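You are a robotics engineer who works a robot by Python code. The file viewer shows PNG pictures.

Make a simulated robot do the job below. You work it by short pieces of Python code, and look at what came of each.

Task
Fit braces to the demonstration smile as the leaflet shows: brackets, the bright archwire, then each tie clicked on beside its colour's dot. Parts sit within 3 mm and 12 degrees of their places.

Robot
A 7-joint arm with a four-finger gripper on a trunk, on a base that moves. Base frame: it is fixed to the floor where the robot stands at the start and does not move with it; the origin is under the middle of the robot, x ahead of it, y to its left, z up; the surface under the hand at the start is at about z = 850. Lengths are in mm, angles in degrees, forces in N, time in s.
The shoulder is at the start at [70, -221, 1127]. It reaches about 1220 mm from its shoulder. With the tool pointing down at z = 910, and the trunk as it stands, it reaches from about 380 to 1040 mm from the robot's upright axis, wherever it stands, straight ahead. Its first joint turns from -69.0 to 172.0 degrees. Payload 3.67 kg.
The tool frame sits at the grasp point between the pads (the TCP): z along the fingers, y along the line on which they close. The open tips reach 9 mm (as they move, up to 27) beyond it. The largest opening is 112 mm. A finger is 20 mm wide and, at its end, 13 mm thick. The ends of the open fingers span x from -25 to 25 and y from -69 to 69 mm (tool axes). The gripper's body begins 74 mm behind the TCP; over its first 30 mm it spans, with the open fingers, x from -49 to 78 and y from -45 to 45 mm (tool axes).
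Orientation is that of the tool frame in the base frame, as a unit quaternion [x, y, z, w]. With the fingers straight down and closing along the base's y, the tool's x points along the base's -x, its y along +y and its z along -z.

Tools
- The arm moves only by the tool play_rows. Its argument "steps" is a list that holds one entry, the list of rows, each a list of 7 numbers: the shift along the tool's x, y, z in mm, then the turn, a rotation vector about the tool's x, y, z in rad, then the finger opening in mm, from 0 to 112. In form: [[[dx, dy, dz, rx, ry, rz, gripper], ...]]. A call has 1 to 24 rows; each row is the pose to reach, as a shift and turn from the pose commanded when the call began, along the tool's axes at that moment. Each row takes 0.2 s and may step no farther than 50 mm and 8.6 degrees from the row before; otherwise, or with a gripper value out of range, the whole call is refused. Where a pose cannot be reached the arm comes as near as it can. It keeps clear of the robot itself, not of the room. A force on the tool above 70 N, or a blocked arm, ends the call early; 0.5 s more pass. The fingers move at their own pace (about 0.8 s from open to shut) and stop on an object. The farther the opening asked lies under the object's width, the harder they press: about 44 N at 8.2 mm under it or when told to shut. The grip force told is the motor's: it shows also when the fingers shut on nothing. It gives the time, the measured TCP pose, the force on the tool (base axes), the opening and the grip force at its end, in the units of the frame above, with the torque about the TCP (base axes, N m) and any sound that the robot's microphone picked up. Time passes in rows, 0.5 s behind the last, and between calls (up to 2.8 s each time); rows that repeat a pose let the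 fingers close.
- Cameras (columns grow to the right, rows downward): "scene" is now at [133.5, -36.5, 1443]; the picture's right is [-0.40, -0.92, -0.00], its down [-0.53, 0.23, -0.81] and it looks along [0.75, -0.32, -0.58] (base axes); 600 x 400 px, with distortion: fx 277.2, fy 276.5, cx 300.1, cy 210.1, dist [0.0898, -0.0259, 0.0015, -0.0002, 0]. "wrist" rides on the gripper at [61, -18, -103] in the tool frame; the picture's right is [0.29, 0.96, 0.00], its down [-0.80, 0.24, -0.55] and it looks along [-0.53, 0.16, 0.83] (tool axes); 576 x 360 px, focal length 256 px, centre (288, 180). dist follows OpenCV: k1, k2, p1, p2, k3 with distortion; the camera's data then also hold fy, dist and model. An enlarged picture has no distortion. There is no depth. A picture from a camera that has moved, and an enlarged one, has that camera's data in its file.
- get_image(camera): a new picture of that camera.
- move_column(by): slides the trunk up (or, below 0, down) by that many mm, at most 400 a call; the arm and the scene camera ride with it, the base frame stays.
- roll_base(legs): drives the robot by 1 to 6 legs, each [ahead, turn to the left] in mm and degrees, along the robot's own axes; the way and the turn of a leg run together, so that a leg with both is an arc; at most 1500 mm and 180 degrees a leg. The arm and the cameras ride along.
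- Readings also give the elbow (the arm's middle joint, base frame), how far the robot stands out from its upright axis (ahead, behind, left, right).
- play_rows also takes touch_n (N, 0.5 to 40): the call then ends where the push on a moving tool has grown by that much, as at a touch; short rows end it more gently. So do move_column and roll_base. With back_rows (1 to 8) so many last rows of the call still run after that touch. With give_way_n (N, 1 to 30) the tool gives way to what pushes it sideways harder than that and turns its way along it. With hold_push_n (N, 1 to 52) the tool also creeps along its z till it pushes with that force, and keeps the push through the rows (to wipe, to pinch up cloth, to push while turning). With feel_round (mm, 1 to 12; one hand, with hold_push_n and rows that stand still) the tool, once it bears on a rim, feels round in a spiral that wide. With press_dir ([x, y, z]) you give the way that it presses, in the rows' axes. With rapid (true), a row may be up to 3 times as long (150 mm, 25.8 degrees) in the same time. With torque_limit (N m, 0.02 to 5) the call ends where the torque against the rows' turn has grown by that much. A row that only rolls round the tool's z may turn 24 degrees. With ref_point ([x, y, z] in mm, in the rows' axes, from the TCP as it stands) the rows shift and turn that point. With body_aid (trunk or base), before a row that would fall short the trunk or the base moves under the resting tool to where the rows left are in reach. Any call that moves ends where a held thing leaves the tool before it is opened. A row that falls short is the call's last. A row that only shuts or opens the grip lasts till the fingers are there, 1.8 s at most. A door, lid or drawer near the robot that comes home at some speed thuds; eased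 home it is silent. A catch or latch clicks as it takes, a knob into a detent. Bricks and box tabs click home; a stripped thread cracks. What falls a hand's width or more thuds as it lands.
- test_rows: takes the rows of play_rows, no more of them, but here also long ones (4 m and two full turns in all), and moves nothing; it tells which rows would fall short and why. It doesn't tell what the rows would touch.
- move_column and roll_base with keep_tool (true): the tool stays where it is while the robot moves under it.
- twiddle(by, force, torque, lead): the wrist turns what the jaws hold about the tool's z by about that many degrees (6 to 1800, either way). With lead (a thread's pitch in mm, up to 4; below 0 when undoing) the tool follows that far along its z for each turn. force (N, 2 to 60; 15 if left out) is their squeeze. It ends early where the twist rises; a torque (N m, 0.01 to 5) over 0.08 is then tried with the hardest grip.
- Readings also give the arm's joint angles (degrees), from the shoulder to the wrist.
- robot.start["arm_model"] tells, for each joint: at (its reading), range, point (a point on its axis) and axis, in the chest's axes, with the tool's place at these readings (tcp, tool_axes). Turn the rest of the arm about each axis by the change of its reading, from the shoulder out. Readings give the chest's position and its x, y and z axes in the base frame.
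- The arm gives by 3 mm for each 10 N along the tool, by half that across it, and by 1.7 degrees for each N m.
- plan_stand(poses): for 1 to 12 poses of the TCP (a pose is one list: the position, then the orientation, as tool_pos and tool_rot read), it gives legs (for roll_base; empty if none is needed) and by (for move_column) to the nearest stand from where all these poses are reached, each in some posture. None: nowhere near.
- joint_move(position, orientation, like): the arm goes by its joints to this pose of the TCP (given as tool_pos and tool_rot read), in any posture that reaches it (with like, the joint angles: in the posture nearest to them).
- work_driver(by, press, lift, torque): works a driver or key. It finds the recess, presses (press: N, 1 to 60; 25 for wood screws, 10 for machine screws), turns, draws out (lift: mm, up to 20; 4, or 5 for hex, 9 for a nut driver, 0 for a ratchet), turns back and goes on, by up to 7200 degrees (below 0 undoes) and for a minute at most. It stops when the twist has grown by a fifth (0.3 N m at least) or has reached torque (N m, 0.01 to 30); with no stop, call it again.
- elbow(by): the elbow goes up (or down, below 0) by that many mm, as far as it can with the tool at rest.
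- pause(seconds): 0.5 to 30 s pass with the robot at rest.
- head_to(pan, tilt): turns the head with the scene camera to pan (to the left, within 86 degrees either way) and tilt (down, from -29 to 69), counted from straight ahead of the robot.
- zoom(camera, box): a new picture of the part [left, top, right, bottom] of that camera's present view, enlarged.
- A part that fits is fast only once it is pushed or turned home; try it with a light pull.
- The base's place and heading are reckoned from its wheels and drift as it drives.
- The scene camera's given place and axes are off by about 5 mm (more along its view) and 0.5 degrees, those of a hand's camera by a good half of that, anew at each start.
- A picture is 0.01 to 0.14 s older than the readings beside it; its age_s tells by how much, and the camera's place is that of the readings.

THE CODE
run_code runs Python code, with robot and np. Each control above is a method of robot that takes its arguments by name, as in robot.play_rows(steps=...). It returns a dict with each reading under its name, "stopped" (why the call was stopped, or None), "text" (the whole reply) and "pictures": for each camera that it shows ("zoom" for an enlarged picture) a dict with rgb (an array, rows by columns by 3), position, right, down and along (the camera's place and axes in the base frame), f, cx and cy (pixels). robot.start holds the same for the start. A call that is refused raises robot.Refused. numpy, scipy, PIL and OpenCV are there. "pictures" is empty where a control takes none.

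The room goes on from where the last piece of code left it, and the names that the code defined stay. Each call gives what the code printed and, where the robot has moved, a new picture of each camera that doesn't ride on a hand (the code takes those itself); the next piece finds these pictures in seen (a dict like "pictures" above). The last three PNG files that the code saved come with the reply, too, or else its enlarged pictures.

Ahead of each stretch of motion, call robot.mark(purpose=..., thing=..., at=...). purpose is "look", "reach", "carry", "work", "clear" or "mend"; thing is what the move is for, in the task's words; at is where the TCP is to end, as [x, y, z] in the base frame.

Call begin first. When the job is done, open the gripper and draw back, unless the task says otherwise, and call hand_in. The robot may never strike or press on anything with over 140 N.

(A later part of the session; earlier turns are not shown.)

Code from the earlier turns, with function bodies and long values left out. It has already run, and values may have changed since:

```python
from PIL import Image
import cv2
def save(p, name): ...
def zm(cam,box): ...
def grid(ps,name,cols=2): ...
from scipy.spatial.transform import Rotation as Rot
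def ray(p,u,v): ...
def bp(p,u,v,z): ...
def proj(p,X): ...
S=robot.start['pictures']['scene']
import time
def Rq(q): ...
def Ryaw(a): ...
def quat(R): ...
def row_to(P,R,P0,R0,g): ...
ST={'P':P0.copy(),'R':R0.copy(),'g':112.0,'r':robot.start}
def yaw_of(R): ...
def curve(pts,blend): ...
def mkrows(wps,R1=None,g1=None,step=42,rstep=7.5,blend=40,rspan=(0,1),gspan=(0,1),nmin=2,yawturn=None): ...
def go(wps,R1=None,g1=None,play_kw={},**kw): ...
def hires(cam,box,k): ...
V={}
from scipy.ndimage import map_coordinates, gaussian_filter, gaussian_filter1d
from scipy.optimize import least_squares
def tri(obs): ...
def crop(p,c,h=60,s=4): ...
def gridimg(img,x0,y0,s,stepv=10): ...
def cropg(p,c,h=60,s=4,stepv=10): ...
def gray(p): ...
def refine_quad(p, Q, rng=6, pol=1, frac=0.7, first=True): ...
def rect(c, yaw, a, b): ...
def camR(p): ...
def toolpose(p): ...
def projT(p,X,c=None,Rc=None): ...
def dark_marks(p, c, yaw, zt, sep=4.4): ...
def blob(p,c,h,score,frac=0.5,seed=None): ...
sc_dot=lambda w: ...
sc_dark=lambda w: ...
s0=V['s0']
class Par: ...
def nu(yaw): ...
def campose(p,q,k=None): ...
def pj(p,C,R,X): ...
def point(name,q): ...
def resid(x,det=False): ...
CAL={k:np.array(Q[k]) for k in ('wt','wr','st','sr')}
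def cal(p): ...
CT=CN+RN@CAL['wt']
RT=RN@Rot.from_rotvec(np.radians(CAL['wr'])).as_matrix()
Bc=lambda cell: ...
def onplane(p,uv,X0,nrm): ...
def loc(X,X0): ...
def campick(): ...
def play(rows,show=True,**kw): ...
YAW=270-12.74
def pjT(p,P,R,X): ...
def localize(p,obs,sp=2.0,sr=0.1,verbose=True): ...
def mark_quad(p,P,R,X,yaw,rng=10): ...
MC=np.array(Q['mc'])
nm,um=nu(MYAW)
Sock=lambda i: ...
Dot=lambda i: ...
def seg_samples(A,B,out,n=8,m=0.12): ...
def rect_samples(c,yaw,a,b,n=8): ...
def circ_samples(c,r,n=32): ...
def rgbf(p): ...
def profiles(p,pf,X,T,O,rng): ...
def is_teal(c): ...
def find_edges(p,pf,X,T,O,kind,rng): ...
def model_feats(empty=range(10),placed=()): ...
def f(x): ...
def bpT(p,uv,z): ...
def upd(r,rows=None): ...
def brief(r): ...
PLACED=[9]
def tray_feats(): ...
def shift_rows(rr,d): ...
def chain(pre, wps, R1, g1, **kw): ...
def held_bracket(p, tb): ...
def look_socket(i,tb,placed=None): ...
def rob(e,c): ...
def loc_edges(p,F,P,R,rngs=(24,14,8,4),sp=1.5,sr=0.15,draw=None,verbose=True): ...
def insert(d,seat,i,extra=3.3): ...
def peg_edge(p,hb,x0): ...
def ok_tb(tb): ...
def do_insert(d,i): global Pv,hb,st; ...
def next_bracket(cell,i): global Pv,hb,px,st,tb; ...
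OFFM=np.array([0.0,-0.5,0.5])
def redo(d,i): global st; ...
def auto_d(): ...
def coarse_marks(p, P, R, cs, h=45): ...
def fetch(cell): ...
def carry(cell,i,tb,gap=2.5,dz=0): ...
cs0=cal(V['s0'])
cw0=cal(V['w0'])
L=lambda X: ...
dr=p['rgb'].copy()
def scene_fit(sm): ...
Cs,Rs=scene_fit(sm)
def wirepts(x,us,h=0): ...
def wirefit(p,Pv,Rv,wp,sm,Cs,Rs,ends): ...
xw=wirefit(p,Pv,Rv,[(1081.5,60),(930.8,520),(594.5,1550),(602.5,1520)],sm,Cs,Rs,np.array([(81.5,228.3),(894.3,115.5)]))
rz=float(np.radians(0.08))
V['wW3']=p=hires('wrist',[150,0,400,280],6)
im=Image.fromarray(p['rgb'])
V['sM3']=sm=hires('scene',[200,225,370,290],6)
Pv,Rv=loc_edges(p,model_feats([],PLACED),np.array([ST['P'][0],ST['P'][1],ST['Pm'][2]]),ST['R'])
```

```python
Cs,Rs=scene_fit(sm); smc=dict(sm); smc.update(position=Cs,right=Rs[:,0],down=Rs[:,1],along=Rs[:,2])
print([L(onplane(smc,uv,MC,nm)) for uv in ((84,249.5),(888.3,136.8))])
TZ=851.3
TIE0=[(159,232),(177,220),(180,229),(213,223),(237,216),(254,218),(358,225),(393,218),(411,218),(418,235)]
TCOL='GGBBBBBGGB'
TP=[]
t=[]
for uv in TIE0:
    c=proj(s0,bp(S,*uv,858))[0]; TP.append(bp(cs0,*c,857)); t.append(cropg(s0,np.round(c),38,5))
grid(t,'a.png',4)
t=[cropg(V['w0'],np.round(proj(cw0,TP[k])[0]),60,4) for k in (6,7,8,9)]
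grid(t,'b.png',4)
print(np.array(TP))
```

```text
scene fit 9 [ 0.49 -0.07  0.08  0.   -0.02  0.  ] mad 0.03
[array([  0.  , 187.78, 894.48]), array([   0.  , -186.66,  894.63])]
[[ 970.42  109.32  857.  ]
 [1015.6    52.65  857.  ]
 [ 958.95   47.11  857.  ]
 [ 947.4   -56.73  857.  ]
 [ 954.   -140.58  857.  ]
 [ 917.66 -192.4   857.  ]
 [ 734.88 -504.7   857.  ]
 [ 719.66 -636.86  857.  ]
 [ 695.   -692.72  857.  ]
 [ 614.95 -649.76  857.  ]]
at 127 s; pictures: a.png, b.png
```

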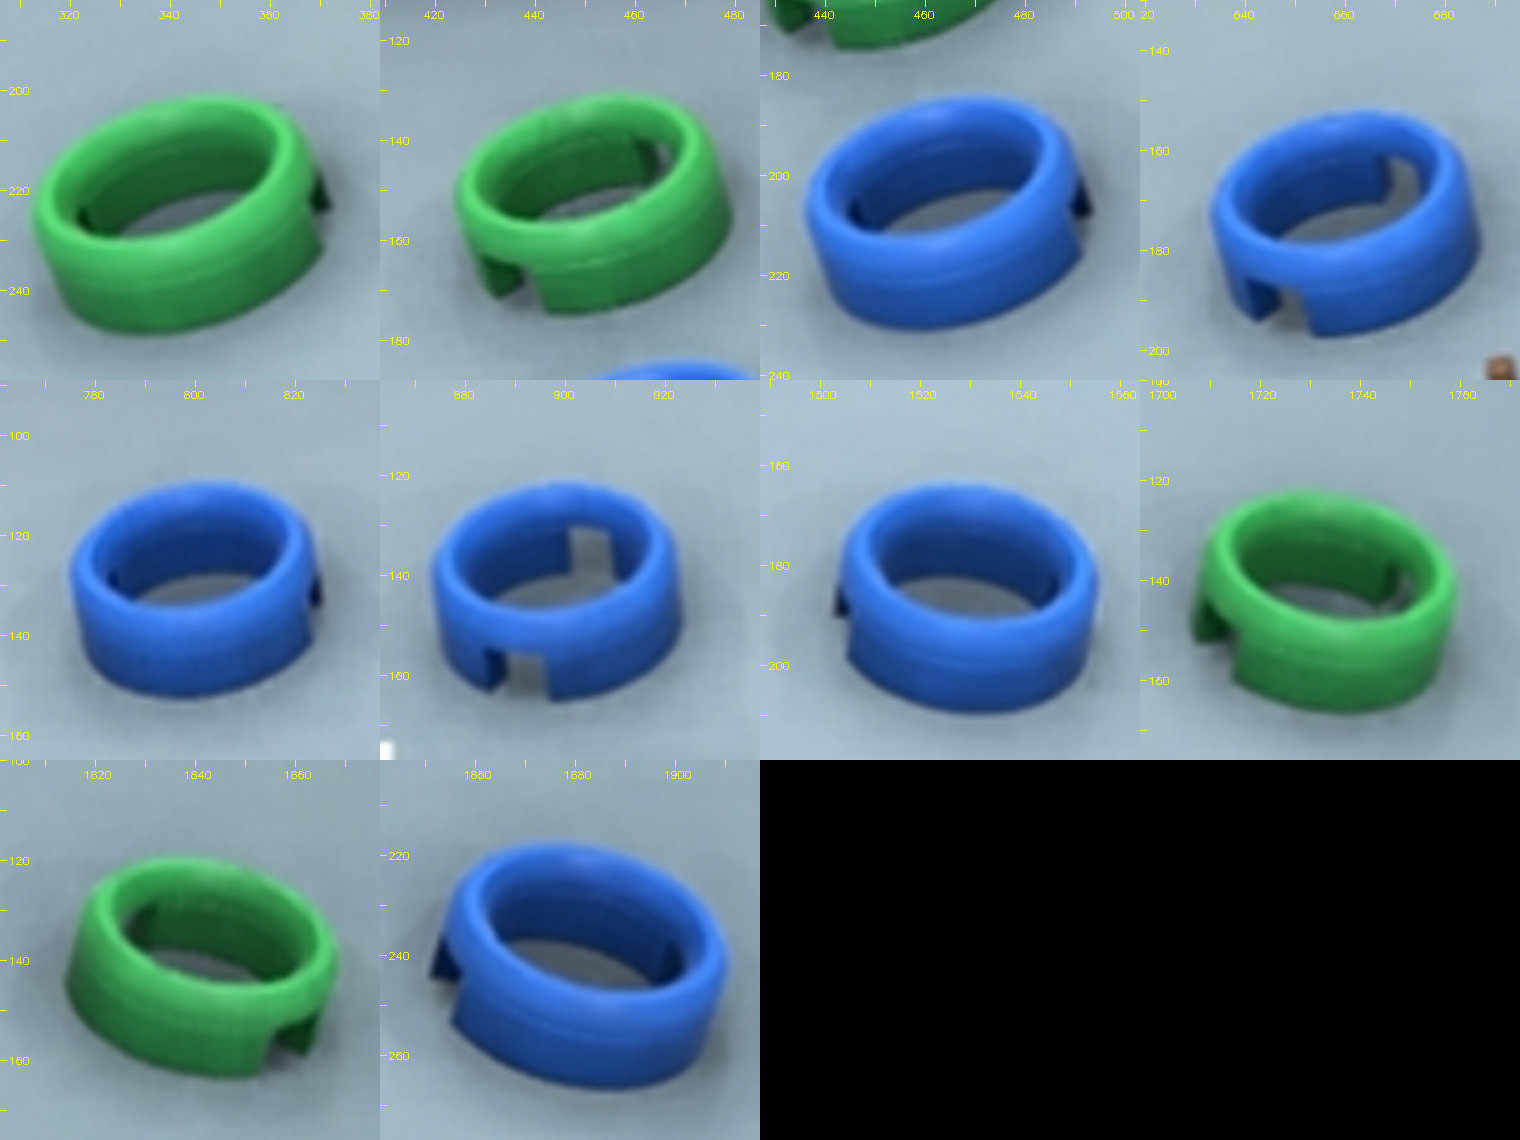

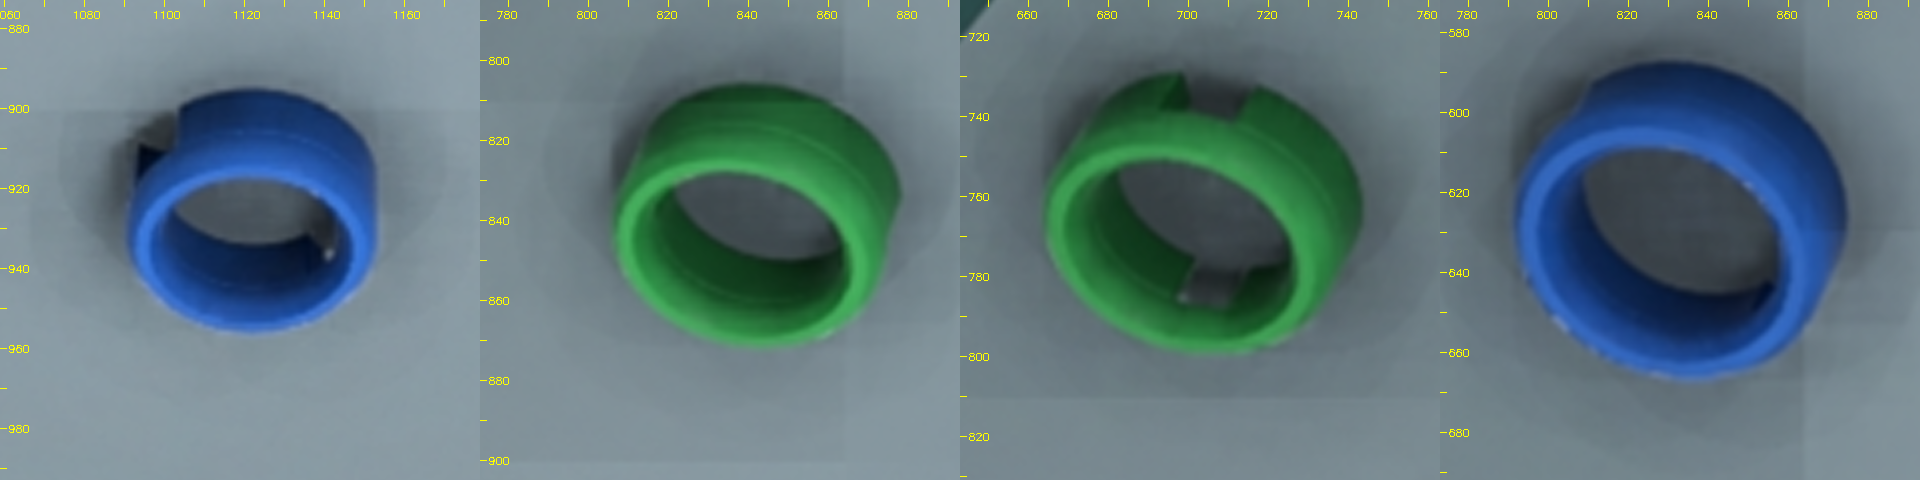

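```python
def ring_quads(G,na=48):
    R,r,H,hn,ha=G['R'],G['r'],G['H'],G['hn'],np.radians(G['ha'])
    rm,w=(R+r)/2,(R-r)/2; hr=G.get('hr',2.5)
    up=[(r,hn),(R,hn)]+[(rm+w*np.cos(t),H-hr+hr*np.sin(t)) for t in np.linspace(0,np.pi,8)]
    lo=[(r,0),(R,0),(R,hn),(r,hn)]
    Qs=[]
    def sweep(prof,angs,caps):
        pr=np.array(prof); P=np.stack([np.outer(np.cos(angs),pr[:,0]),np.outer(np.sin(angs),pr[:,0]),np.tile(pr[:,1],(len(angs),1))],-1)
        A=P[:-1];B=P[1:]; Qs.append(np.stack([A,B,np.roll(B,-1,1),np.roll(A,-1,1)],2).reshape(-1,4,3))
        if caps: Qs.append(np.stack([P[0],P[-1]]))
    sweep(up,np.linspace(0,2*np.pi,na+1),False)
    for o in (0,np.pi): sweep(lo,o+np.linspace(ha,np.pi-ha,na//2-3),True)
    return np.concatenate(Qs)
def ring_mask(pf,Qd,c,yaw,box,ss=4):
    t=np.radians(yaw); Rz=np.array([[np.cos(t),-np.sin(t),0],[np.sin(t),np.cos(t),0],[0,0,1]])
    U=pf(Qd.reshape(-1,3)@Rz.T+c); x0,y0,x1,y1=box
    U=((U-[x0,y0]+0.5)*ss-0.5).reshape(-1,4,2); M=np.zeros(((y1-y0)*ss,(x1-x0)*ss),np.uint8)
    for q in np.round(U*16).astype(np.int32): cv2.fillConvexPoly(M,q,255,8,4)
    return gaussian_filter(cv2.resize(M.astype(np.float32)/255,(x1-x0,y1-y0),interpolation=cv2.INTER_AREA),0.8)
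def tie_score(rgb,col):
    w=rgb.astype(np.float32)
    if col=='B': s=(w[...,2]-w[...,0])/(w[...,2]+12); return np.clip((s-0.24)/0.3,0,1)
    s=(w[...,1]-np.maximum(w[...,0],w[...,2]))/(w[...,1]+12); return np.clip((s-0.02)/0.3,0,1)
def mkobs(p,c,col,m=6):
    pf=lambda X:proj(p,X); U=pf(np.array(c)+np.array([[a,b,z] for a in (-16,16) for b in (-16,16) for z in (0,13)]))
    box=[max(0,int(U[:,0].min())-m),max(0,int(U[:,1].min())-m),min(p['rgb'].shape[1],int(U[:,0].max())+m),min(p['rgb'].shape[0],int(U[:,1].max())+m)]
    return dict(pf=pf,box=box,img=tie_score(p['rgb'][box[1]:box[3],box[0]:box[2]],col),rgb=p['rgb'][box[1]:box[3],box[0]:box[2]])
def lsq(f,x0,steps,iters=8,lam=1e-3):
    x=np.array(x0,float); steps=np.array(steps,float); e=f(x)
    for it in range(iters):
        J=np.stack([(f(x+np.eye(len(x))[k]*steps[k])-f(x-np.eye(len(x))[k]*steps[k]))/2 for k in range(len(x))],1)
        A=J.T@J; d=-np.linalg.solve(A+lam*np.diag(np.diag(A))+1e-9*np.eye(len(x)),J.T@e)
        for a in (1.5,1,0.5,0.25):
            e2=f(x+a*d*steps)
            if e2@e2<e@e: x=x+a*d*steps; e=e2; break
        else: break
    return x,e@e
G=dict(R=14.5,r=10.6,H=12,hn=7.5,ha=15,hr=2.5)
Qd=ring_quads(G); TIE=[]; t0=time.time()
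for k in range(10):
    c=np.array([TP[k][0],TP[k][1],TZ]); ob=mkobs(cs0,c,TCOL[k],8)
    f=lambda x:(ring_mask(ob['pf'],Qd,[x[0],x[1],TZ],x[2],ob['box'])-ob['img']).ravel()
    x,_=lsq(lambda y:f([y[0],y[1],0]),c[:2],[0.4,0.4],6)
    ys=np.arange(0,180,6); cs=[np.sum(f([x[0],x[1],y])**2) for y in ys]
    x,e=lsq(f,[x[0],x[1],ys[np.argmin(cs)]],[0.2,0.2,2],6); TIE.append(x); print(k,TCOL[k],x,'%.1f'%e)
print(time.time()-t0)
```

```text
0 G [967.52 110.47  79.97] 52.1
1 G [1012.29   50.55  134.33] 44.5
2 B [955.89  47.44  77.1 ] 59.0
3 B [941.48 -57.32 136.7 ] 41.5
4 B [ 950.27 -140.46   66.04] 30.0
5 B [ 914.61 -190.12  143.7 ] 37.0
6 B [ 730.58 -503.71   69.93] 35.1
7 G [ 715.94 -633.05   85.37] 51.3
8 G [ 692.49 -692.38    5.67] 49.8
9 B [ 613.25 -649.5    65.05] 36.9
0.9169330596923828
at 127 s; pictures: none, as the robot has not moved
```

```python
TIE=np.array(TIE)
obs=[(k,mkobs(cs0,[*TIE[k,:2],TZ],TCOL[k])) for k in range(10)]+[(k,mkobs(cw0,[*TIE[k,:2],TZ],TCOL[k])) for k in (6,7,8,9)]
keys=['R','r','H','hn','ha','hr']
def fall(x):
    g=dict(zip(keys,x[:6])); Qd=ring_quads(g); T=x[7:37].reshape(10,3); out=[]
    for j,(k,ob) in enumerate(obs):
        sh=np.array([x[37],x[38],0]) if j>=10 else 0
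        out.append((ring_mask(ob['pf'],Qd,np.array([T[k,0],T[k,1],x[6]])+sh,T[k,2],ob['box'])-ob['img']).ravel())
    return np.concatenate(out+[x[37:39]*3,[(x[6]-851.3)*5]])
x,e=lsq(fall,[G[k] for k in keys]+[TZ]+list(TIE.ravel())+[0,0],[0.15,0.15,0.2,0.3,1,0.4,0.3]+[0.2,0.2,2]*10+[0.2,0.2],12)
G=dict(zip(keys,x[:6])); print(G,x[6],x[37:],e); TZf=x[6]; TIE=x[7:37].reshape(10,3); print(TIE)
Qd=ring_quads(G); t=[]
for j,(k,ob) in enumerate(obs):
    m=ring_mask(ob['pf'],Qd,np.array([*TIE[k,:2],TZf])+(np.array([x[37],x[38],0]) if j>=10 else 0),TIE[k,2],ob['box'])
    s=4 if j<10 else 3
    im=cv2.resize(ob['rgb'],None,fx=s,fy=s,interpolation=cv2.INTER_CUBIC); mm=cv2.resize(m,None,fx=s,fy=s,interpolation=cv2.INTER_CUBIC)>0.5
    cn,_=cv2.findContours(mm.astype(np.uint8),cv2.RETR_LIST,cv2.CHAIN_APPROX_NONE); cv2.drawContours(im,cn,-1,(255,0,0),1); t.append(im)
grid(t,'a.png',4)
```

```text
{'R': np.float64(14.097823039038575), 'r': np.float64(10.26521225656513), 'H': np.float64(11.741166428345442), 'hn': np.float64(6.5828369928636095), 'ha': np.float64(15.237902990636712), 'hr': np.float64(2.332842759177648)} 851.0744767460488 [-0.16 -0.09] 242.07475753252885
[[ 967.99  110.6    81.96]
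 [1012.81   50.57  133.75]
 [ 956.28   47.51   78.65]
 [ 941.95  -57.38  135.93]
 [ 950.7  -140.49   68.4 ]
 [ 915.13 -190.22  143.21]
 [ 730.84 -504.19   67.81]
 [ 716.12 -633.37   84.87]
 [ 692.67 -692.56    4.85]
 [ 613.63 -649.81   64.34]]
at 127 s; pictures: a.png
```

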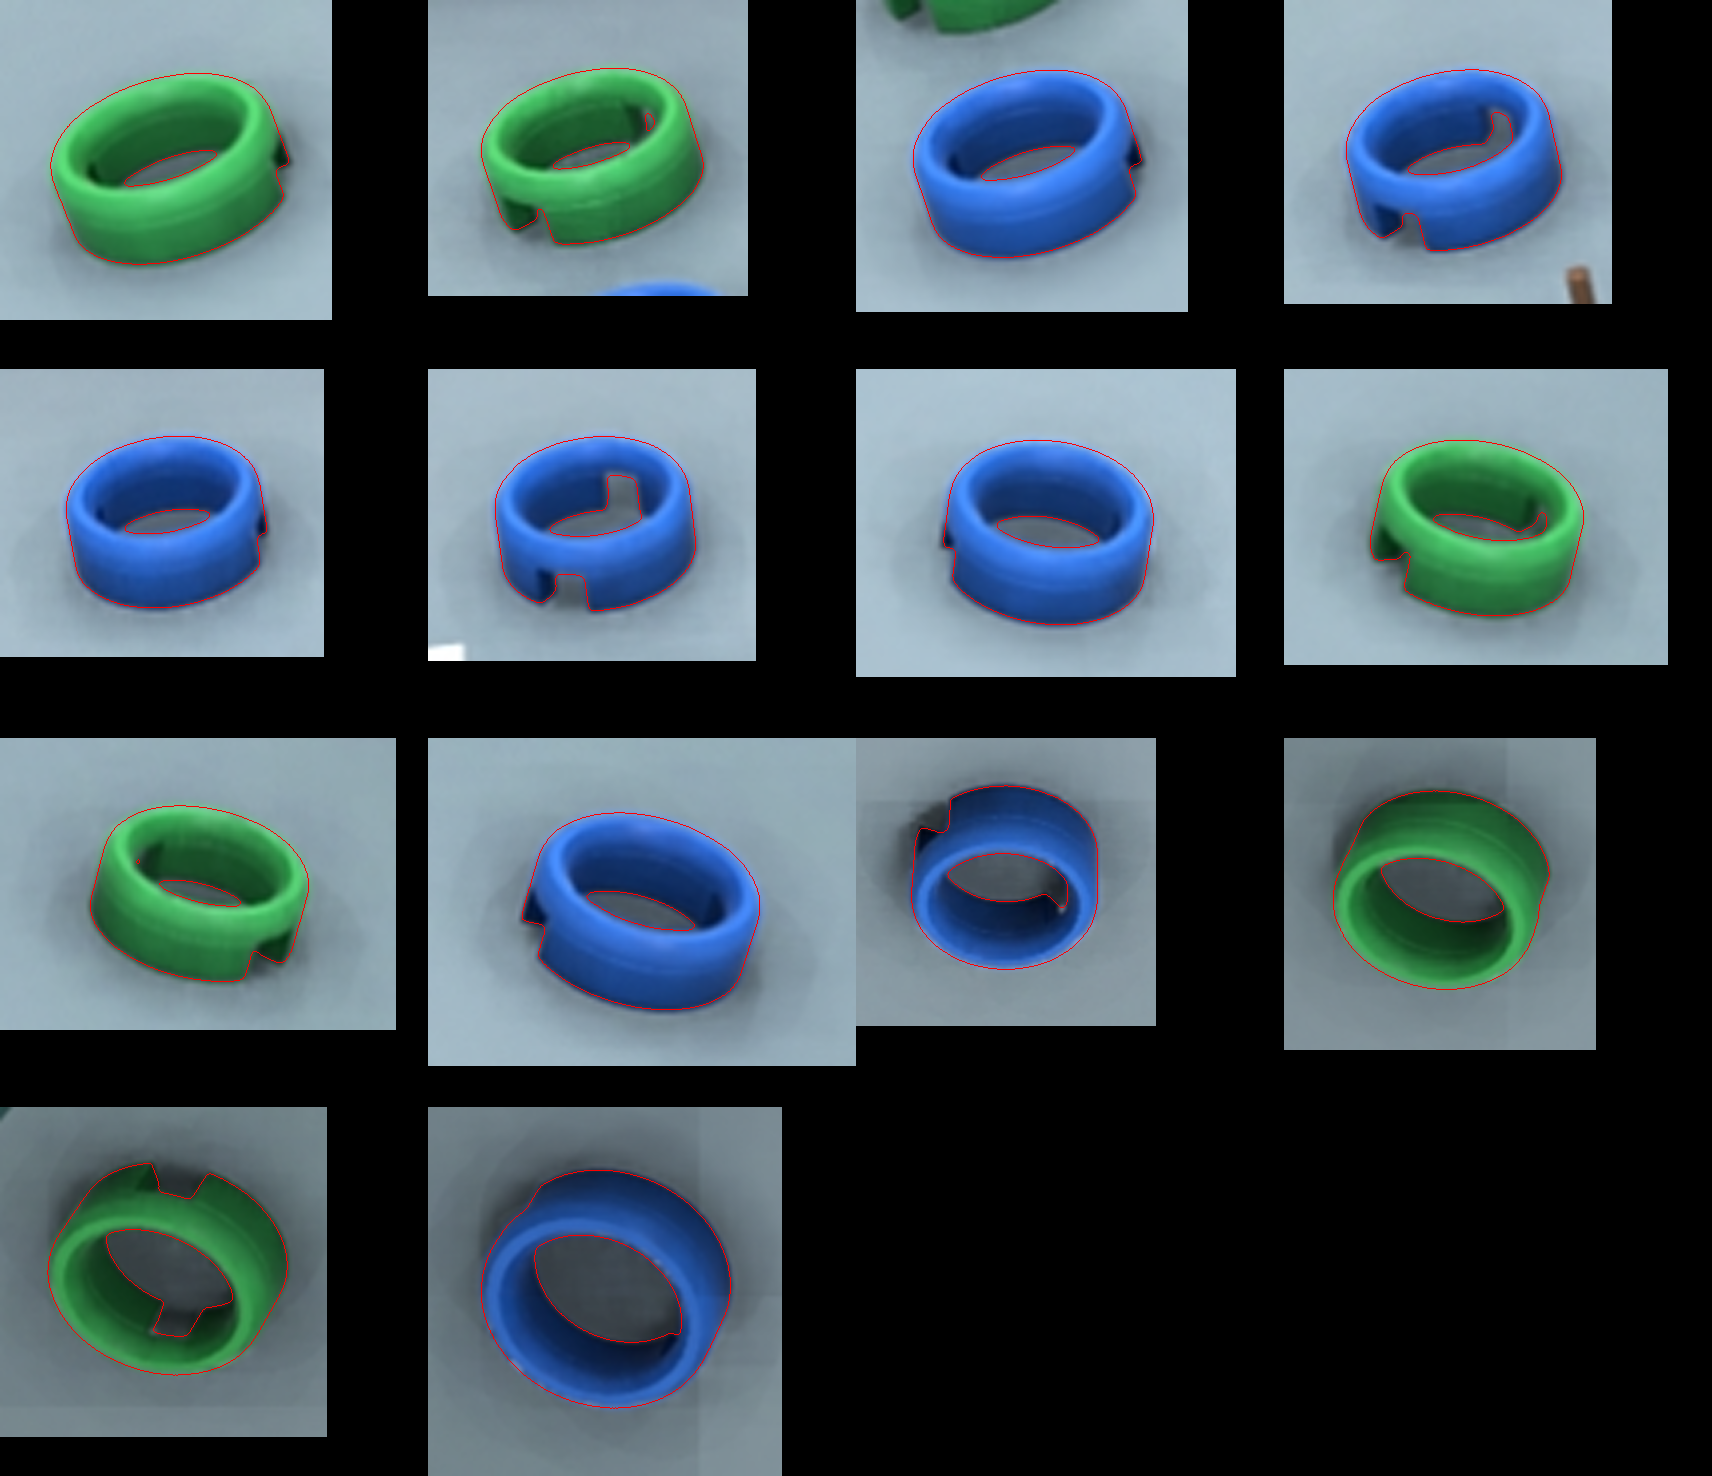

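```python
G=dict(R=14.0,r=10.35,H=11.6,hn=6.7,ha=15.0,hr=2.3); QD=ring_quads(G)
TZ=851.1
def tyaw(k): return (TIE[k,2]-YAW+90)%180-90+YAW
Sc=dict(S); Sc['cam']='scene'; Sc=cal(Sc)
print('red tray front',[bp(Sc,*uv,853) for uv in ((147,212.5),(264,205.5))])
for k in range(10):
    Hh=[*TIE[k,:2],950]; T=[*TIE[k,:2],880.5]
    rows=[row_to([ST['P'][0],ST['P'][1],950],ST['R'],ST['P'],ST['R'],40),row_to(Hh,Ryaw(tyaw(k)),ST['P'],ST['R'],40),row_to(T,Ryaw(tyaw(k)),ST['P'],ST['R'],40)]
    print(k,TCOL[k],'%.1f'%tyaw(k),robot.test_rows(steps=[[list(map(float,a)) for a in rows]])['text'].replace('\n',' | '))
save(zm('scene',[140,185,280,245]),'a.png')
```

```text
red tray front [array([1112.71,  146.14,  853.  ]), array([ 984.36, -249.64,  853.  ])]
0 G 262.0 every row is in reach
1 G 313.7 every row is in reach
2 B 258.7 every row is in reach
3 B 315.9 every row is in reach
4 B 248.4 every row is in reach
5 B 323.2 every row is in reach
6 B 247.8 every row is in reach
7 G 264.9 every row is in reach
8 G 184.9 every row is in reach
9 B 244.3 every row is in reach
at 127 s; pictures: scene, a.png
```

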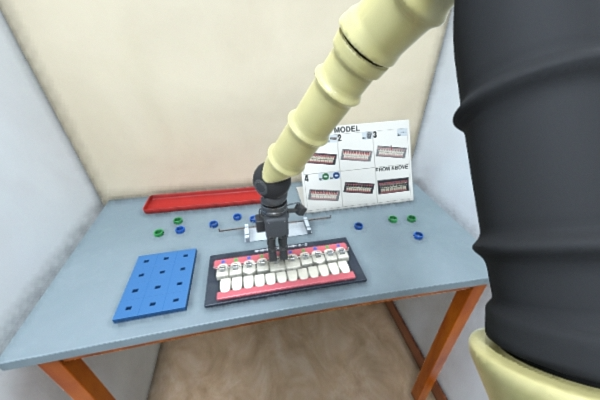

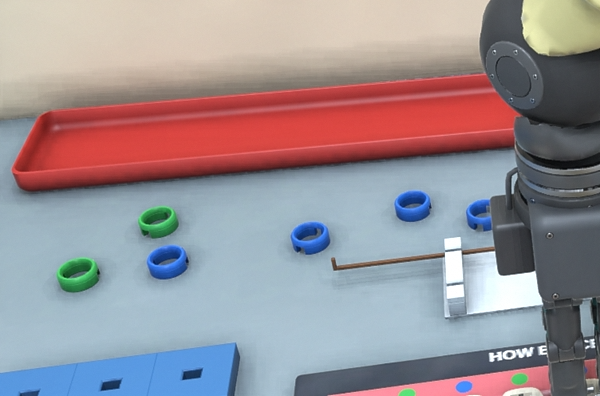

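```python
OFFI=np.array([-0.2,-0.2,0.1])
def finger_mask(p,box,o):
    x0,y0,x1,y1=box; M=np.zeros((y1-y0,x1-x0),np.uint8)
    for s in (-1,1):
        for xa,xb in ((4.4,25.6),(-25.6,-4.4)):
            X=np.array([[x,s*y,z] for x in (xa,xb) for y in (o/2-0.6,o/2+16) for z in (-14,27.3)])
            U=pj(p,CT,RT,X)-[x0,y0]; cv2.fillConvexPoly(M,cv2.convexHull(np.round(U).astype(np.int32)),1)
    return cv2.dilate(M,np.ones((7,7),np.uint8))==0
def ring_in_tool(p,col,x0,fixz=None,name='a.png',tilt=False,coarse=True):
    # x = centre x,y, z of the ring's bottom (tool frame), yaw of the notches from tool x
    h=dict(p); h['rgb']=cv2.resize(p['rgb'][:p['rgb'].shape[0]//2*2,:p['rgb'].shape[1]//2*2],None,fx=0.5,fy=0.5,interpolation=cv2.INTER_AREA); h['f']=p['f']/2; h['cx']=(p['cx']+0.5)/2-0.5; h['cy']=(p['cy']+0.5)/2-0.5
    U=pj(h,CT,RT,np.array([[x0[0]+a,x0[1]+b,x0[2]-z] for a in (-18,18) for b in (-17,17) for z in (0,12)]))
    box=[int(U[:,0].min()),int(U[:,1].min()),int(U[:,0].max()),int(U[:,1].max())]
    rgb=h['rgb'][box[1]:box[3],box[0]:box[2]]; img=tie_score(rgb,col); W=finger_mask(h,box,p['open'])
    if col=='B': img=img*(rgb[...,2].astype(float)>1.2*rgb[...,1])
    else: img=img*(rgb[...,1].astype(float)>1.25*rgb[...,2])
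    img=gaussian_filter(img,0.6)
    def mask(x):
        Rt=Rot.from_rotvec(np.radians([x[4],x[5],0])).as_matrix() if len(x)>4 else np.eye(3)
        pf=lambda X:pj(h,CT,RT,(X*[1,1,-1])@Rt.T+[x[0],x[1],x[2]])
        return ring_mask(pf,QD,np.zeros(3),x[3],box,ss=3)
    f=lambda x:np.r_[((mask(x)-img)*W).ravel(),(x[2]-x0[2])*(1.0 if fixz is None else fixz),np.array(x[4:])*1.0]
    x=np.array(x0,float)
    if coarse:
        x,e=lsq(f,x,[0.8,0.8,0.8,3],6)
        ys=np.arange(-24,25,4); x[3]=ys[np.argmin([np.sum(f([x[0],x[1],x[2],y])**2) for y in ys])]
    if tilt: x=np.r_[x,0,0]
    x,e=lsq(f,x,[0.15,0.15,0.3,1]+[0.7,0.7]*tilt,10)
    print('ring in tool',x,'cost %.0f'%e)
    im=cv2.resize(rgb,None,fx=3,fy=3,interpolation=cv2.INTER_CUBIC); mm=cv2.resize(mask(x),None,fx=3,fy=3,interpolation=cv2.INTER_CUBIC)>0.5
    for m_,c_ in ((mm,(255,0,0)),(cv2.resize(W.astype(np.uint8),None,fx=3,fy=3,interpolation=cv2.INTER_NEAREST)>0,(255,255,0))):
        cn,_=cv2.findContours(m_.astype(np.uint8),cv2.RETR_LIST,cv2.CHAIN_APPROX_NONE); cv2.drawContours(im,cn,-1,c_,1)
    if name: Image.fromarray(im).save(name)
    return x,e,im
def fetch_tie(k,g0,gopen):
    T=np.array([*TIE[k,:2],880.7])-OFFI; P=ST['P']
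    up=max(0,(ST['r']['contact_force'][2]-3.5)/3.1)
    robot.mark(purpose='reach',thing=('green' if TCOL[k]=='G' else 'blue')+' tie',at=T.tolist())
    pre=[[0,0,-up,0,0,0,g0],[0,0,-up,0,0,0,gopen],[0,0,-up-5,0,0,0,gopen],[0,0,-up-15,0,0,0,gopen]]
    rows=chain(pre,[[P[0],P[1],962],[T[0],T[1],935],T],Ryaw(tyaw(k)),40,step=44,blend=[18,28],rspan=(0.12,0.85),gspan=(0.1,0.6))
    r=play(rows)
    p=hires('wrist',[195,70,385,250],6); V['last']=p
    x,e,im=ring_in_tool(p,TCOL[k],[0,0,29.6,0])
    return x,r
xr,r=fetch_tie(5,0,18)
save(hires('scene',[200,195,370,290],6),'b.png')
```

```text
t 131.1 cmd [ 915.33 -190.02  880.6 ] cam-cmd [ 0.44  1.92 -1.91] read-cmd [-0.73  0.02 -2.8 ] yaw 323.21/323.07 
   F [0.4, -0.1, 0.2] T [-0.03, 0.01, 0.02] open 40.1 gf 0.2 stop None []
ring in tool [-0.06 -0.18 29.11 -0.43] cost 1926
at 131 s; pictures: scene, a.png, b.png
```

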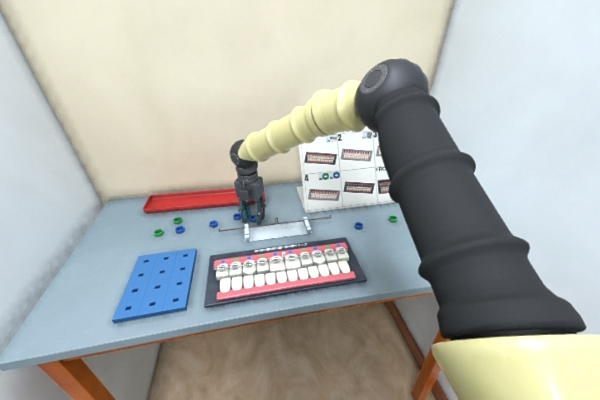

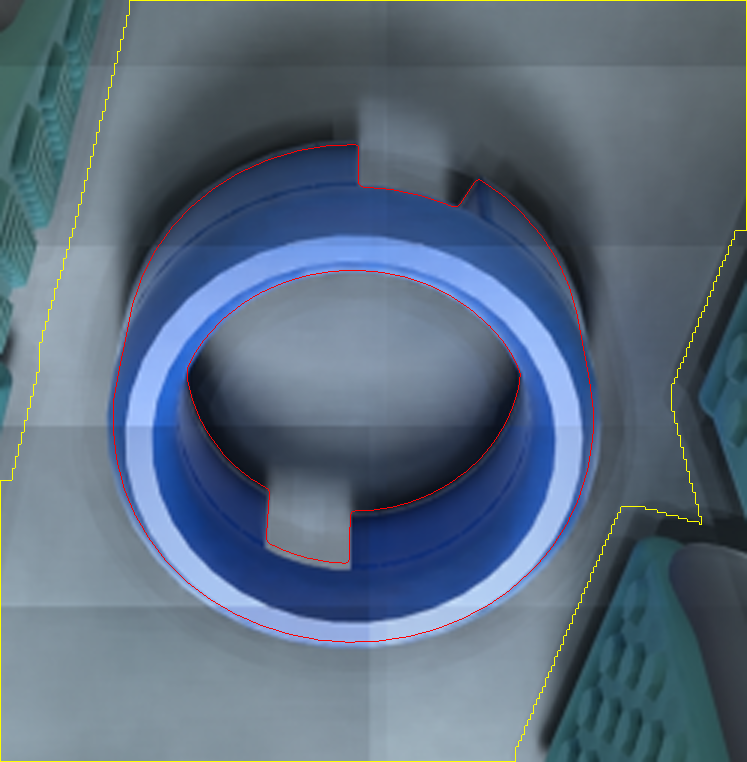

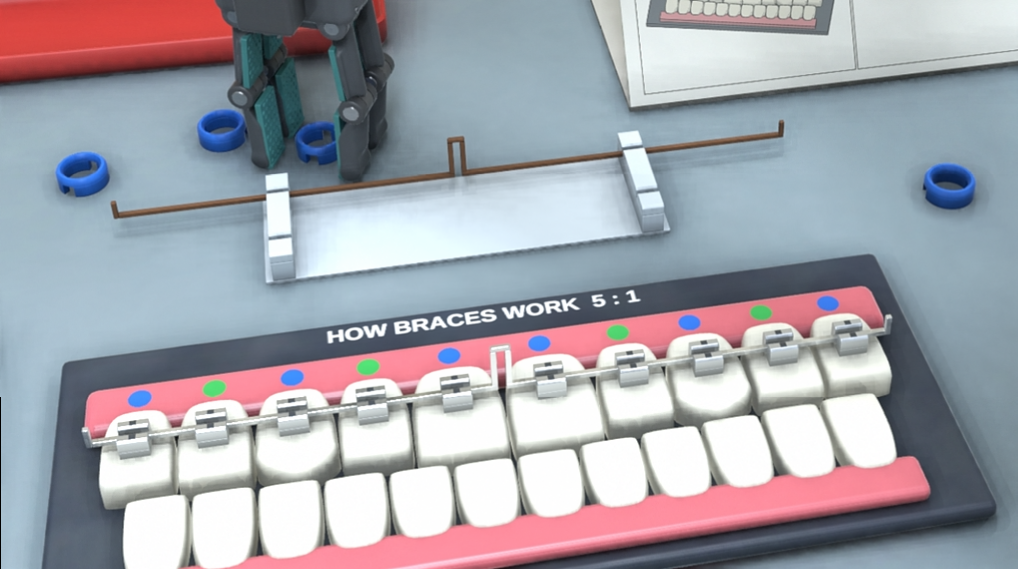

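```python
def tie_score(rgb,col):
    w=rgb.astype(np.float32)
    if col=='B': s=(w[...,2]-w[...,1])/(w[...,2]+12); return np.clip((s-0.125)/0.07,0,1)
    s=(w[...,1]-np.maximum(w[...,0],w[...,2]))/(w[...,1]+12); return np.clip((s-0.11)/0.1,0,1)
p=V['last']; V['t5']=p
best=None
for H_,hn_,r_ in ((11.6,6.7,10.35),(12,7,10.4),(12,7,10.3),(12,7,10.5),(12,6.8,10.4),(12.3,7,10.4)):
    G=dict(R=14.1,r=r_,H=H_,hn=hn_,ha=15.0,hr=2.0); QD=ring_quads(G); print(H_,hn_,r_,end=' ')
    x,e,im=ring_in_tool(p,'B',list(xr),coarse=False,name=None,fixz=0.1)
    if best is None or e<best[0]: best=(e,dict(G),x)
G=best[1]; QD=ring_quads(G); xr=best[2]; print(G)
DCOL='BGBGBBGBGB'; TIED=[]
def tie_feats():
    F=model_feats([],PLACED); return F
def look_tie(i,col,xr):
    p=hires('wrist',[150,0,400,300],6); V['last']=p; dr=p['rgb'].copy()
    x,e,im=ring_in_tool(p,col,[0,0.1,xr[2],xr[3]],fixz=4.0,name=None)
    Pv,Rv=loc_edges(p,tie_feats(),0.5*(ST['P']+OFFM)+0.5*(ST['Pm']-[0,0.6,0.4]),ST['R'],draw=dr)
    st=Rv.T@(Sock(i)-Pv); wy=(yaw_of(Rv)-YAW)
    print('socket',st,'diff',st[:2]-x[:2],'to seat %.2f'%(st[2]-x[2]),'wire dir in tool %.2f notch %.2f'%(wy,x[3]),'vis-cmd',Pv-ST['P'])
    a=cv2.resize(dr[:1500,300:1200],(540,900),interpolation=cv2.INTER_AREA)
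    grid([a,im],'b.png',2)
    return st,x,Pv,wy
def carry_tie(k,i,xr,gap=3.5):
    assert TCOL[k]==DCOL[i]
    dz=float(np.clip(xr[2]-29.3,-1.5,2.0)) if abs(xr[2]-29.3)>0.7 else 0.0
    xr=xr-np.array([0,0,dz,0]); dx,dy=xr[0],xr[1]-0.1
    H=Sock(i).copy(); H[2]=MC[2]+10+gap+xr[2]; H=H-OFFM; P=ST['P']
    robot.mark(purpose='carry',thing=('green' if TCOL[k]=='G' else 'blue')+' tie to tooth %d'%(i+1),at=(H-[0,0,10+gap]).tolist())
    pre=[[dx,dy,dz,0,0,0,33],[dx,dy,dz,0,0,0,20],[dx,dy,dz-4,0,0,0,20],[dx,dy,dz-13,0,0,0,20]]
    rows=chain(pre,[[P[0],P[1],945],[H[0],H[1],962],H],Ryaw(YAW),20,step=44,blend=[25,16],rspan=(0.05,0.8))
    r=play(rows)
    return look_tie(i,TCOL[k],xr)
st,xh,Pv,wy=carry_tie(5,5,xr)
```

```text
11.6 6.7 10.35 ring in tool [ 0.38 -0.29 28.04 -0.59] cost 2119
12 7 10.4 ring in tool [ 0.23 -0.23 28.69 -0.49] cost 2074
12 7 10.3 ring in tool [ 0.29 -0.25 28.61 -0.36] cost 1994
12 7 10.5 ring in tool [ 0.14 -0.21 28.89 -0.4 ] cost 2169
12 6.8 10.4 ring in tool [ 0.21 -0.23 28.69 -0.59] cost 2085
12.3 7 10.4 ring in tool [ 0.11 -0.2  29.14 -0.44] cost 2029
{'R': 14.1, 'r': 10.3, 'H': 12, 'hn': 7, 'ha': 15.0, 'hr': 2.0}
t 136.0 cmd [ 656.04 -230.73  920.88] cam-cmd [-0.91 -0.23 -1.2 ] read-cmd [ 0.06  0.33 -1.28] yaw 257.26/257.49 
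   F [0.4, 0.4, 1.2] T [0.0, -0.04, 0.03] open 25.9 gf 23.7 stop None []
ring in tool [ 0.17 -0.01 29.35 -0.2 ] cost 1100
vis-prior [ 0.47 -0.76 -0.95  0.14 -0.08  0.21] feats ['d5', 'd32', 'm16', 'm16', 'm16', 'm16', 'm16', 'm16', 'm16', 'm16'] mad 0.38 inl 0.97
socket [-0.8   0.25 40.12] diff [-0.97  0.26] to seat 10.76 wire dir in tool 0.21 notch -0.20 vis-cmd [ 0.01 -1.43 -1.49]
at 136 s; pictures: scene, b.png
```

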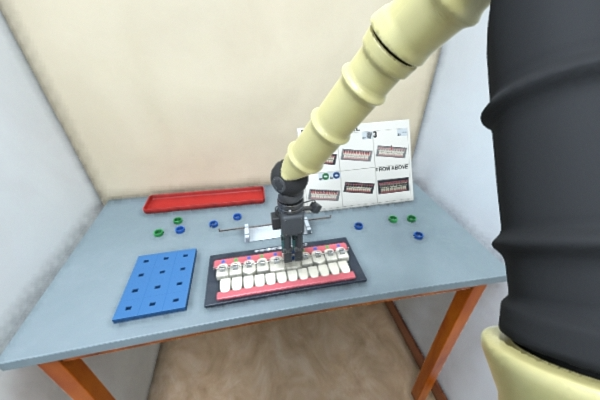

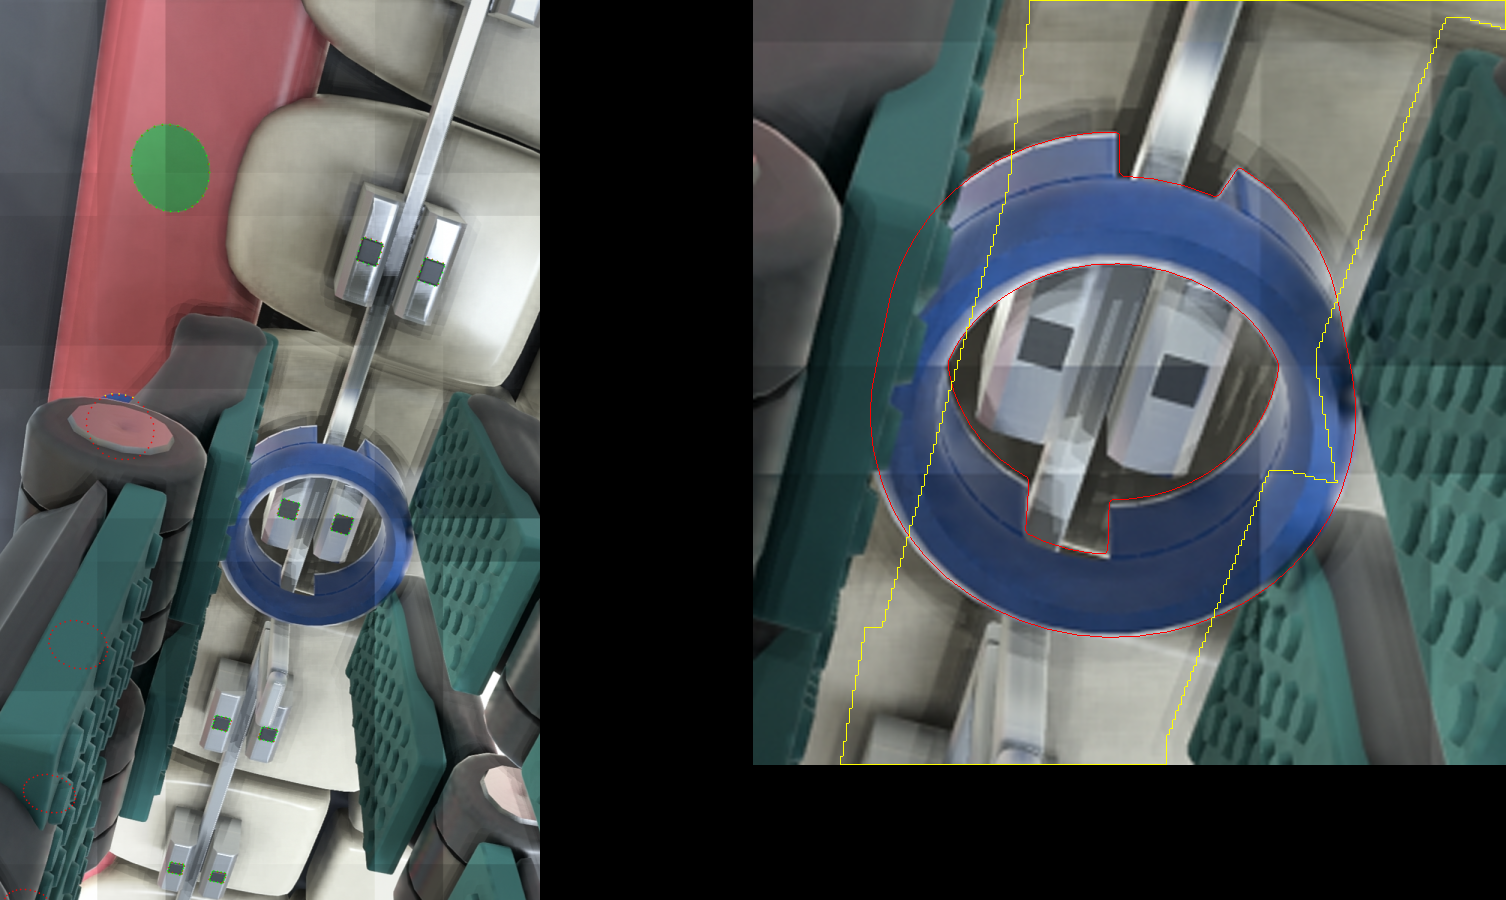

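```python
def press_tie(i,st,xh,Pv,wy,extra=4.0,tn=18):
    err=Pv-ST['P']; ch=ST['R'].T@(0.2*(OFFM-err)); d=st[:2]-xh[:2]-ch[:2]; seat=st[2]-xh[2]
    dy=wy-xh[3]; rz=float(np.radians(dy)) if abs(dy)>1.5 else 0.0
    print('d',d,'turn %.1f'%np.degrees(rz))
    robot.mark(purpose='work',thing='click the tie onto its bracket',at=(ST['P']-[0,0,seat]).tolist())
    z0=max(0,seat-12.0)
    zs=[z0]+list(np.linspace(z0,seat,4)[1:])+[seat+extra*0.55,seat+extra]
    r=play([[float(d[0]),float(d[1]),float(z),0,0,rz,20] for z in zs],touch_n=tn)
    p=hires('wrist',[150,0,400,300],6); V['last']=p
    x,e,im=ring_in_tool(p,DCOL[i],list(xh),fixz=1.0,name='c.png',coarse=False)
    Pv2,Rv2=loc_edges(p,tie_feats(),np.array([ST['P'][0]+err[0],ST['P'][1]+err[1],ST['Pm'][2]-0.4]),ST['R'])
    s2=Rv2.T@(Sock(i)-Pv2); print('after: socket',s2,'ring bottom over tooth %.2f'%(s2[2]-x[2]),'vis-cmd',Pv2-ST['P'])
    good='snap' in str(r.get('heard')) or 'click' in str(r.get('heard'))
    good=good and 'pop' not in str(r.get('heard'))
    if good: TIED.append(i)
    return good
print(press_tie(5,st,xh,Pv,wy))
```

```text
d [-0.79  0.22] turn 0.0
t 137.4 cmd [ 656.01 -229.91  906.11] cam-cmd [-0.99 -0.78  2.59] read-cmd [-0.81 -0.79  0.59] yaw 257.26/257.54 
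   F [-0.6, 0.4, 12.3] T [-0.02, 0.06, 0.0] open 25.9 gf 23.9 stop None []
ring in tool [-0.34  0.19 30.54 -0.63] cost 2513
vis-prior [-0.25 -0.06 -0.38  0.06 -0.09  0.21] feats ['d32', 'm16', 'm16', 'm16', 'm16', 'm16', 'm12', 'm16', 'm16'] mad 0.38 inl 1.00
after: socket [-0.18 -0.2  28.65] ring bottom over tooth -1.89 vis-cmd [-0.24 -1.49  1.81]
False
at 137 s; pictures: scene, c.png
```

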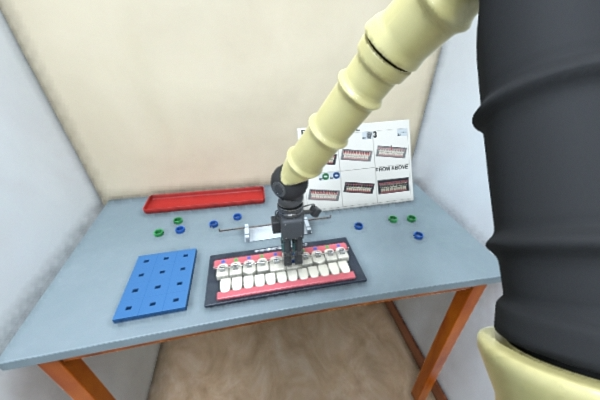

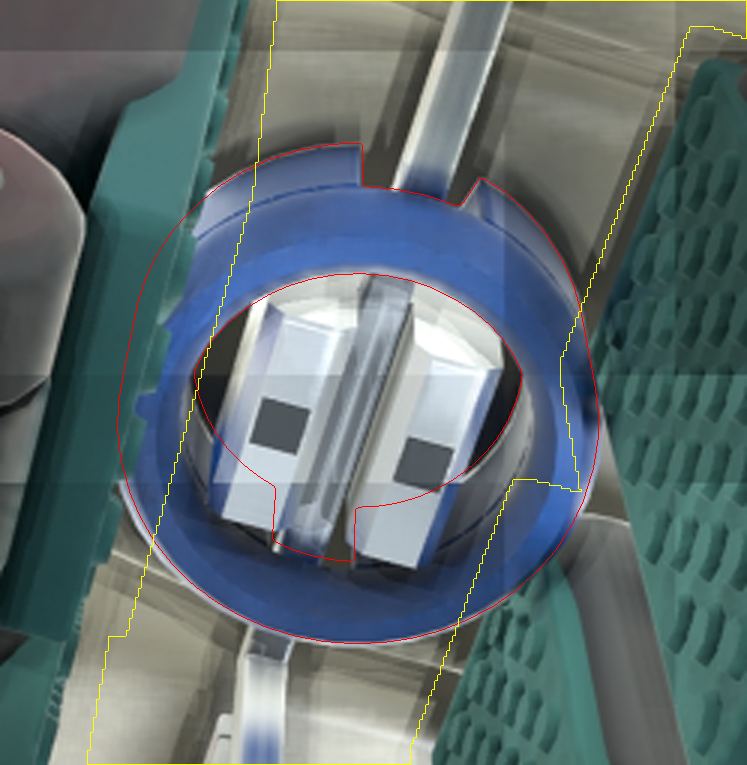

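```python
r=play([[0,0,z,0,0,0,20] for z in (1.2,2.4,3.4)],touch_n=14)
p=hires('wrist',[150,0,400,300],6)
Pv2,Rv2=loc_edges(p,tie_feats(),np.array([ST['P'][0]-0.2,ST['P'][1]-1.4,908]),ST['R']); print(Rv2.T@(Sock(5)-Pv2))
x,e,im=ring_in_tool(p,'B',list(xh),fixz=10.0,name='c.png',coarse=False)
```

```text
t 138.2 cmd [ 656.01 -229.91  902.71] cam-cmd [-0.91 -0.78  5.99] read-cmd [-0.81 -0.79  3.99] yaw 257.26/257.54 
   F [-1.2, -0.1, 16.7] T [-0.02, 0.05, -0.01] open 25.9 gf 24.3 stop None []
vis-prior [-0.02 -0.08 -0.1   0.07 -0.11  0.21] feats ['d32', 'm16', 'm16', 'm16', 'm16', 'm16', 'm12', 'm16', 'm16', 'm4'] mad 0.39 inl 0.99
[-0.17 -0.16 28.63]
ring in tool [ 0.09  0.05 29.6  -0.42] cost 2532
at 138 s; pictures: scene, c.png
```

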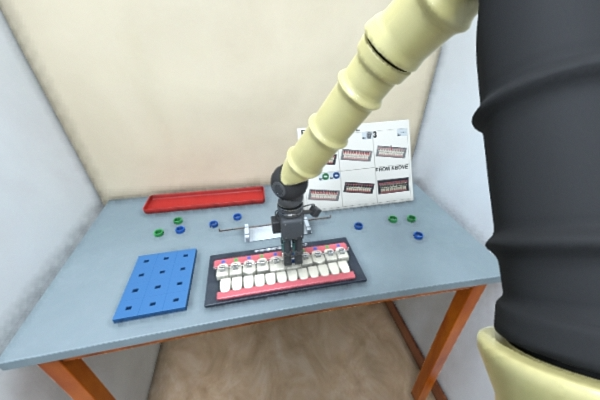

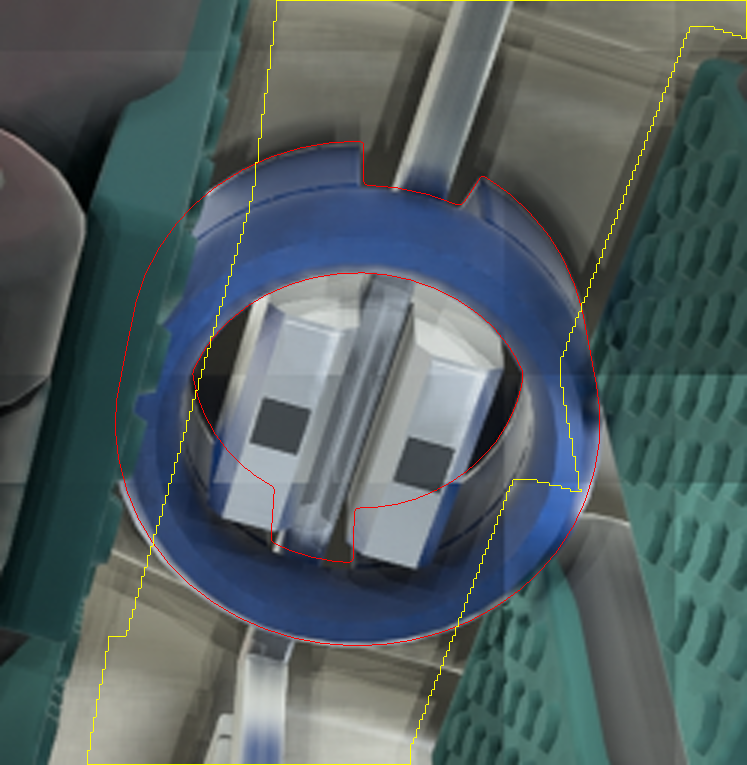

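```python
r=play([[0,0,z,0,0,0,17] for z in (0.8,1.8,2.8,3.8,3.8,3.8)])
p=hires('wrist',[150,0,400,300],6)
Pv2,Rv2=loc_edges(p,tie_feats(),np.array([ST['P'][0]-0.2,ST['P'][1]-1.4,908]),ST['R']); print(Rv2.T@(Sock(5)-Pv2))
x,e,im=ring_in_tool(p,'B',list(xh),fixz=10.0,name='c.png',coarse=False)
print(r['text'])
save(hires('scene',[270,240,320,275],6),'a.png')
```

```text
t 139.6 cmd [ 656.01 -229.91  898.91] cam-cmd [-0.21 -0.95  8.93] read-cmd [-0.71 -0.59  7.69] yaw 257.26/257.34 
   F [-0.9, -3.1, 25.5] T [-0.06, 0.03, 0.04] open 25.9 gf 42.5 stop None ['mean force: [-1.53, -2.13, 25.59]']
vis-prior [ 0.07  0.1  -0.21 -0.03 -0.18  0.21] feats ['d32', 'm16', 'm16', 'm16', 'm16', 'm16', 'm12', 'm16', 'm16', 'm4'] mad 0.39 inl 0.99
[-0.01 -0.08 28.52]
ring in tool [ 0.08  0.06 29.58 -0.48] cost 2557
clock: 139.6
tool_pos: [655.3, -230.5, 906.6]
tool_rot: [-0.626, 0.78, 0.0, 0.0]
contact_force: [-0.9, -3.1, 25.5]
mean force: [-1.53, -2.13, 25.59]
ft_torque: [-0.06, 0.03, 0.04]
opening: 25.9
grip_force: 42.5
joint angles: [143.6, 17.3, 11.4, 116.9, -38.4, -34.6, -45.1]
elbow: [392.8, -369.8, 1506.3]
joints allow a turn about the tool's z of: [180.0, -150.0]
trunk travel left (down, up): [-575.0, 265.0]
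robot x, y, heading: [2.3, -3.8, 0.2]
stands out: [725.0, 280.0, 300.0, 449.0]
chest position: [0.1, 0.1, 1127.6]
chest axes: [[1.0, 0.0, 0.0014], [0.0, 1.0, 0.0], [-0.0014, 0.0, 1.0]]
head pan, tilt: [-23.3, 35.5]
at 140 s; pictures: scene, c.png, a.png
```

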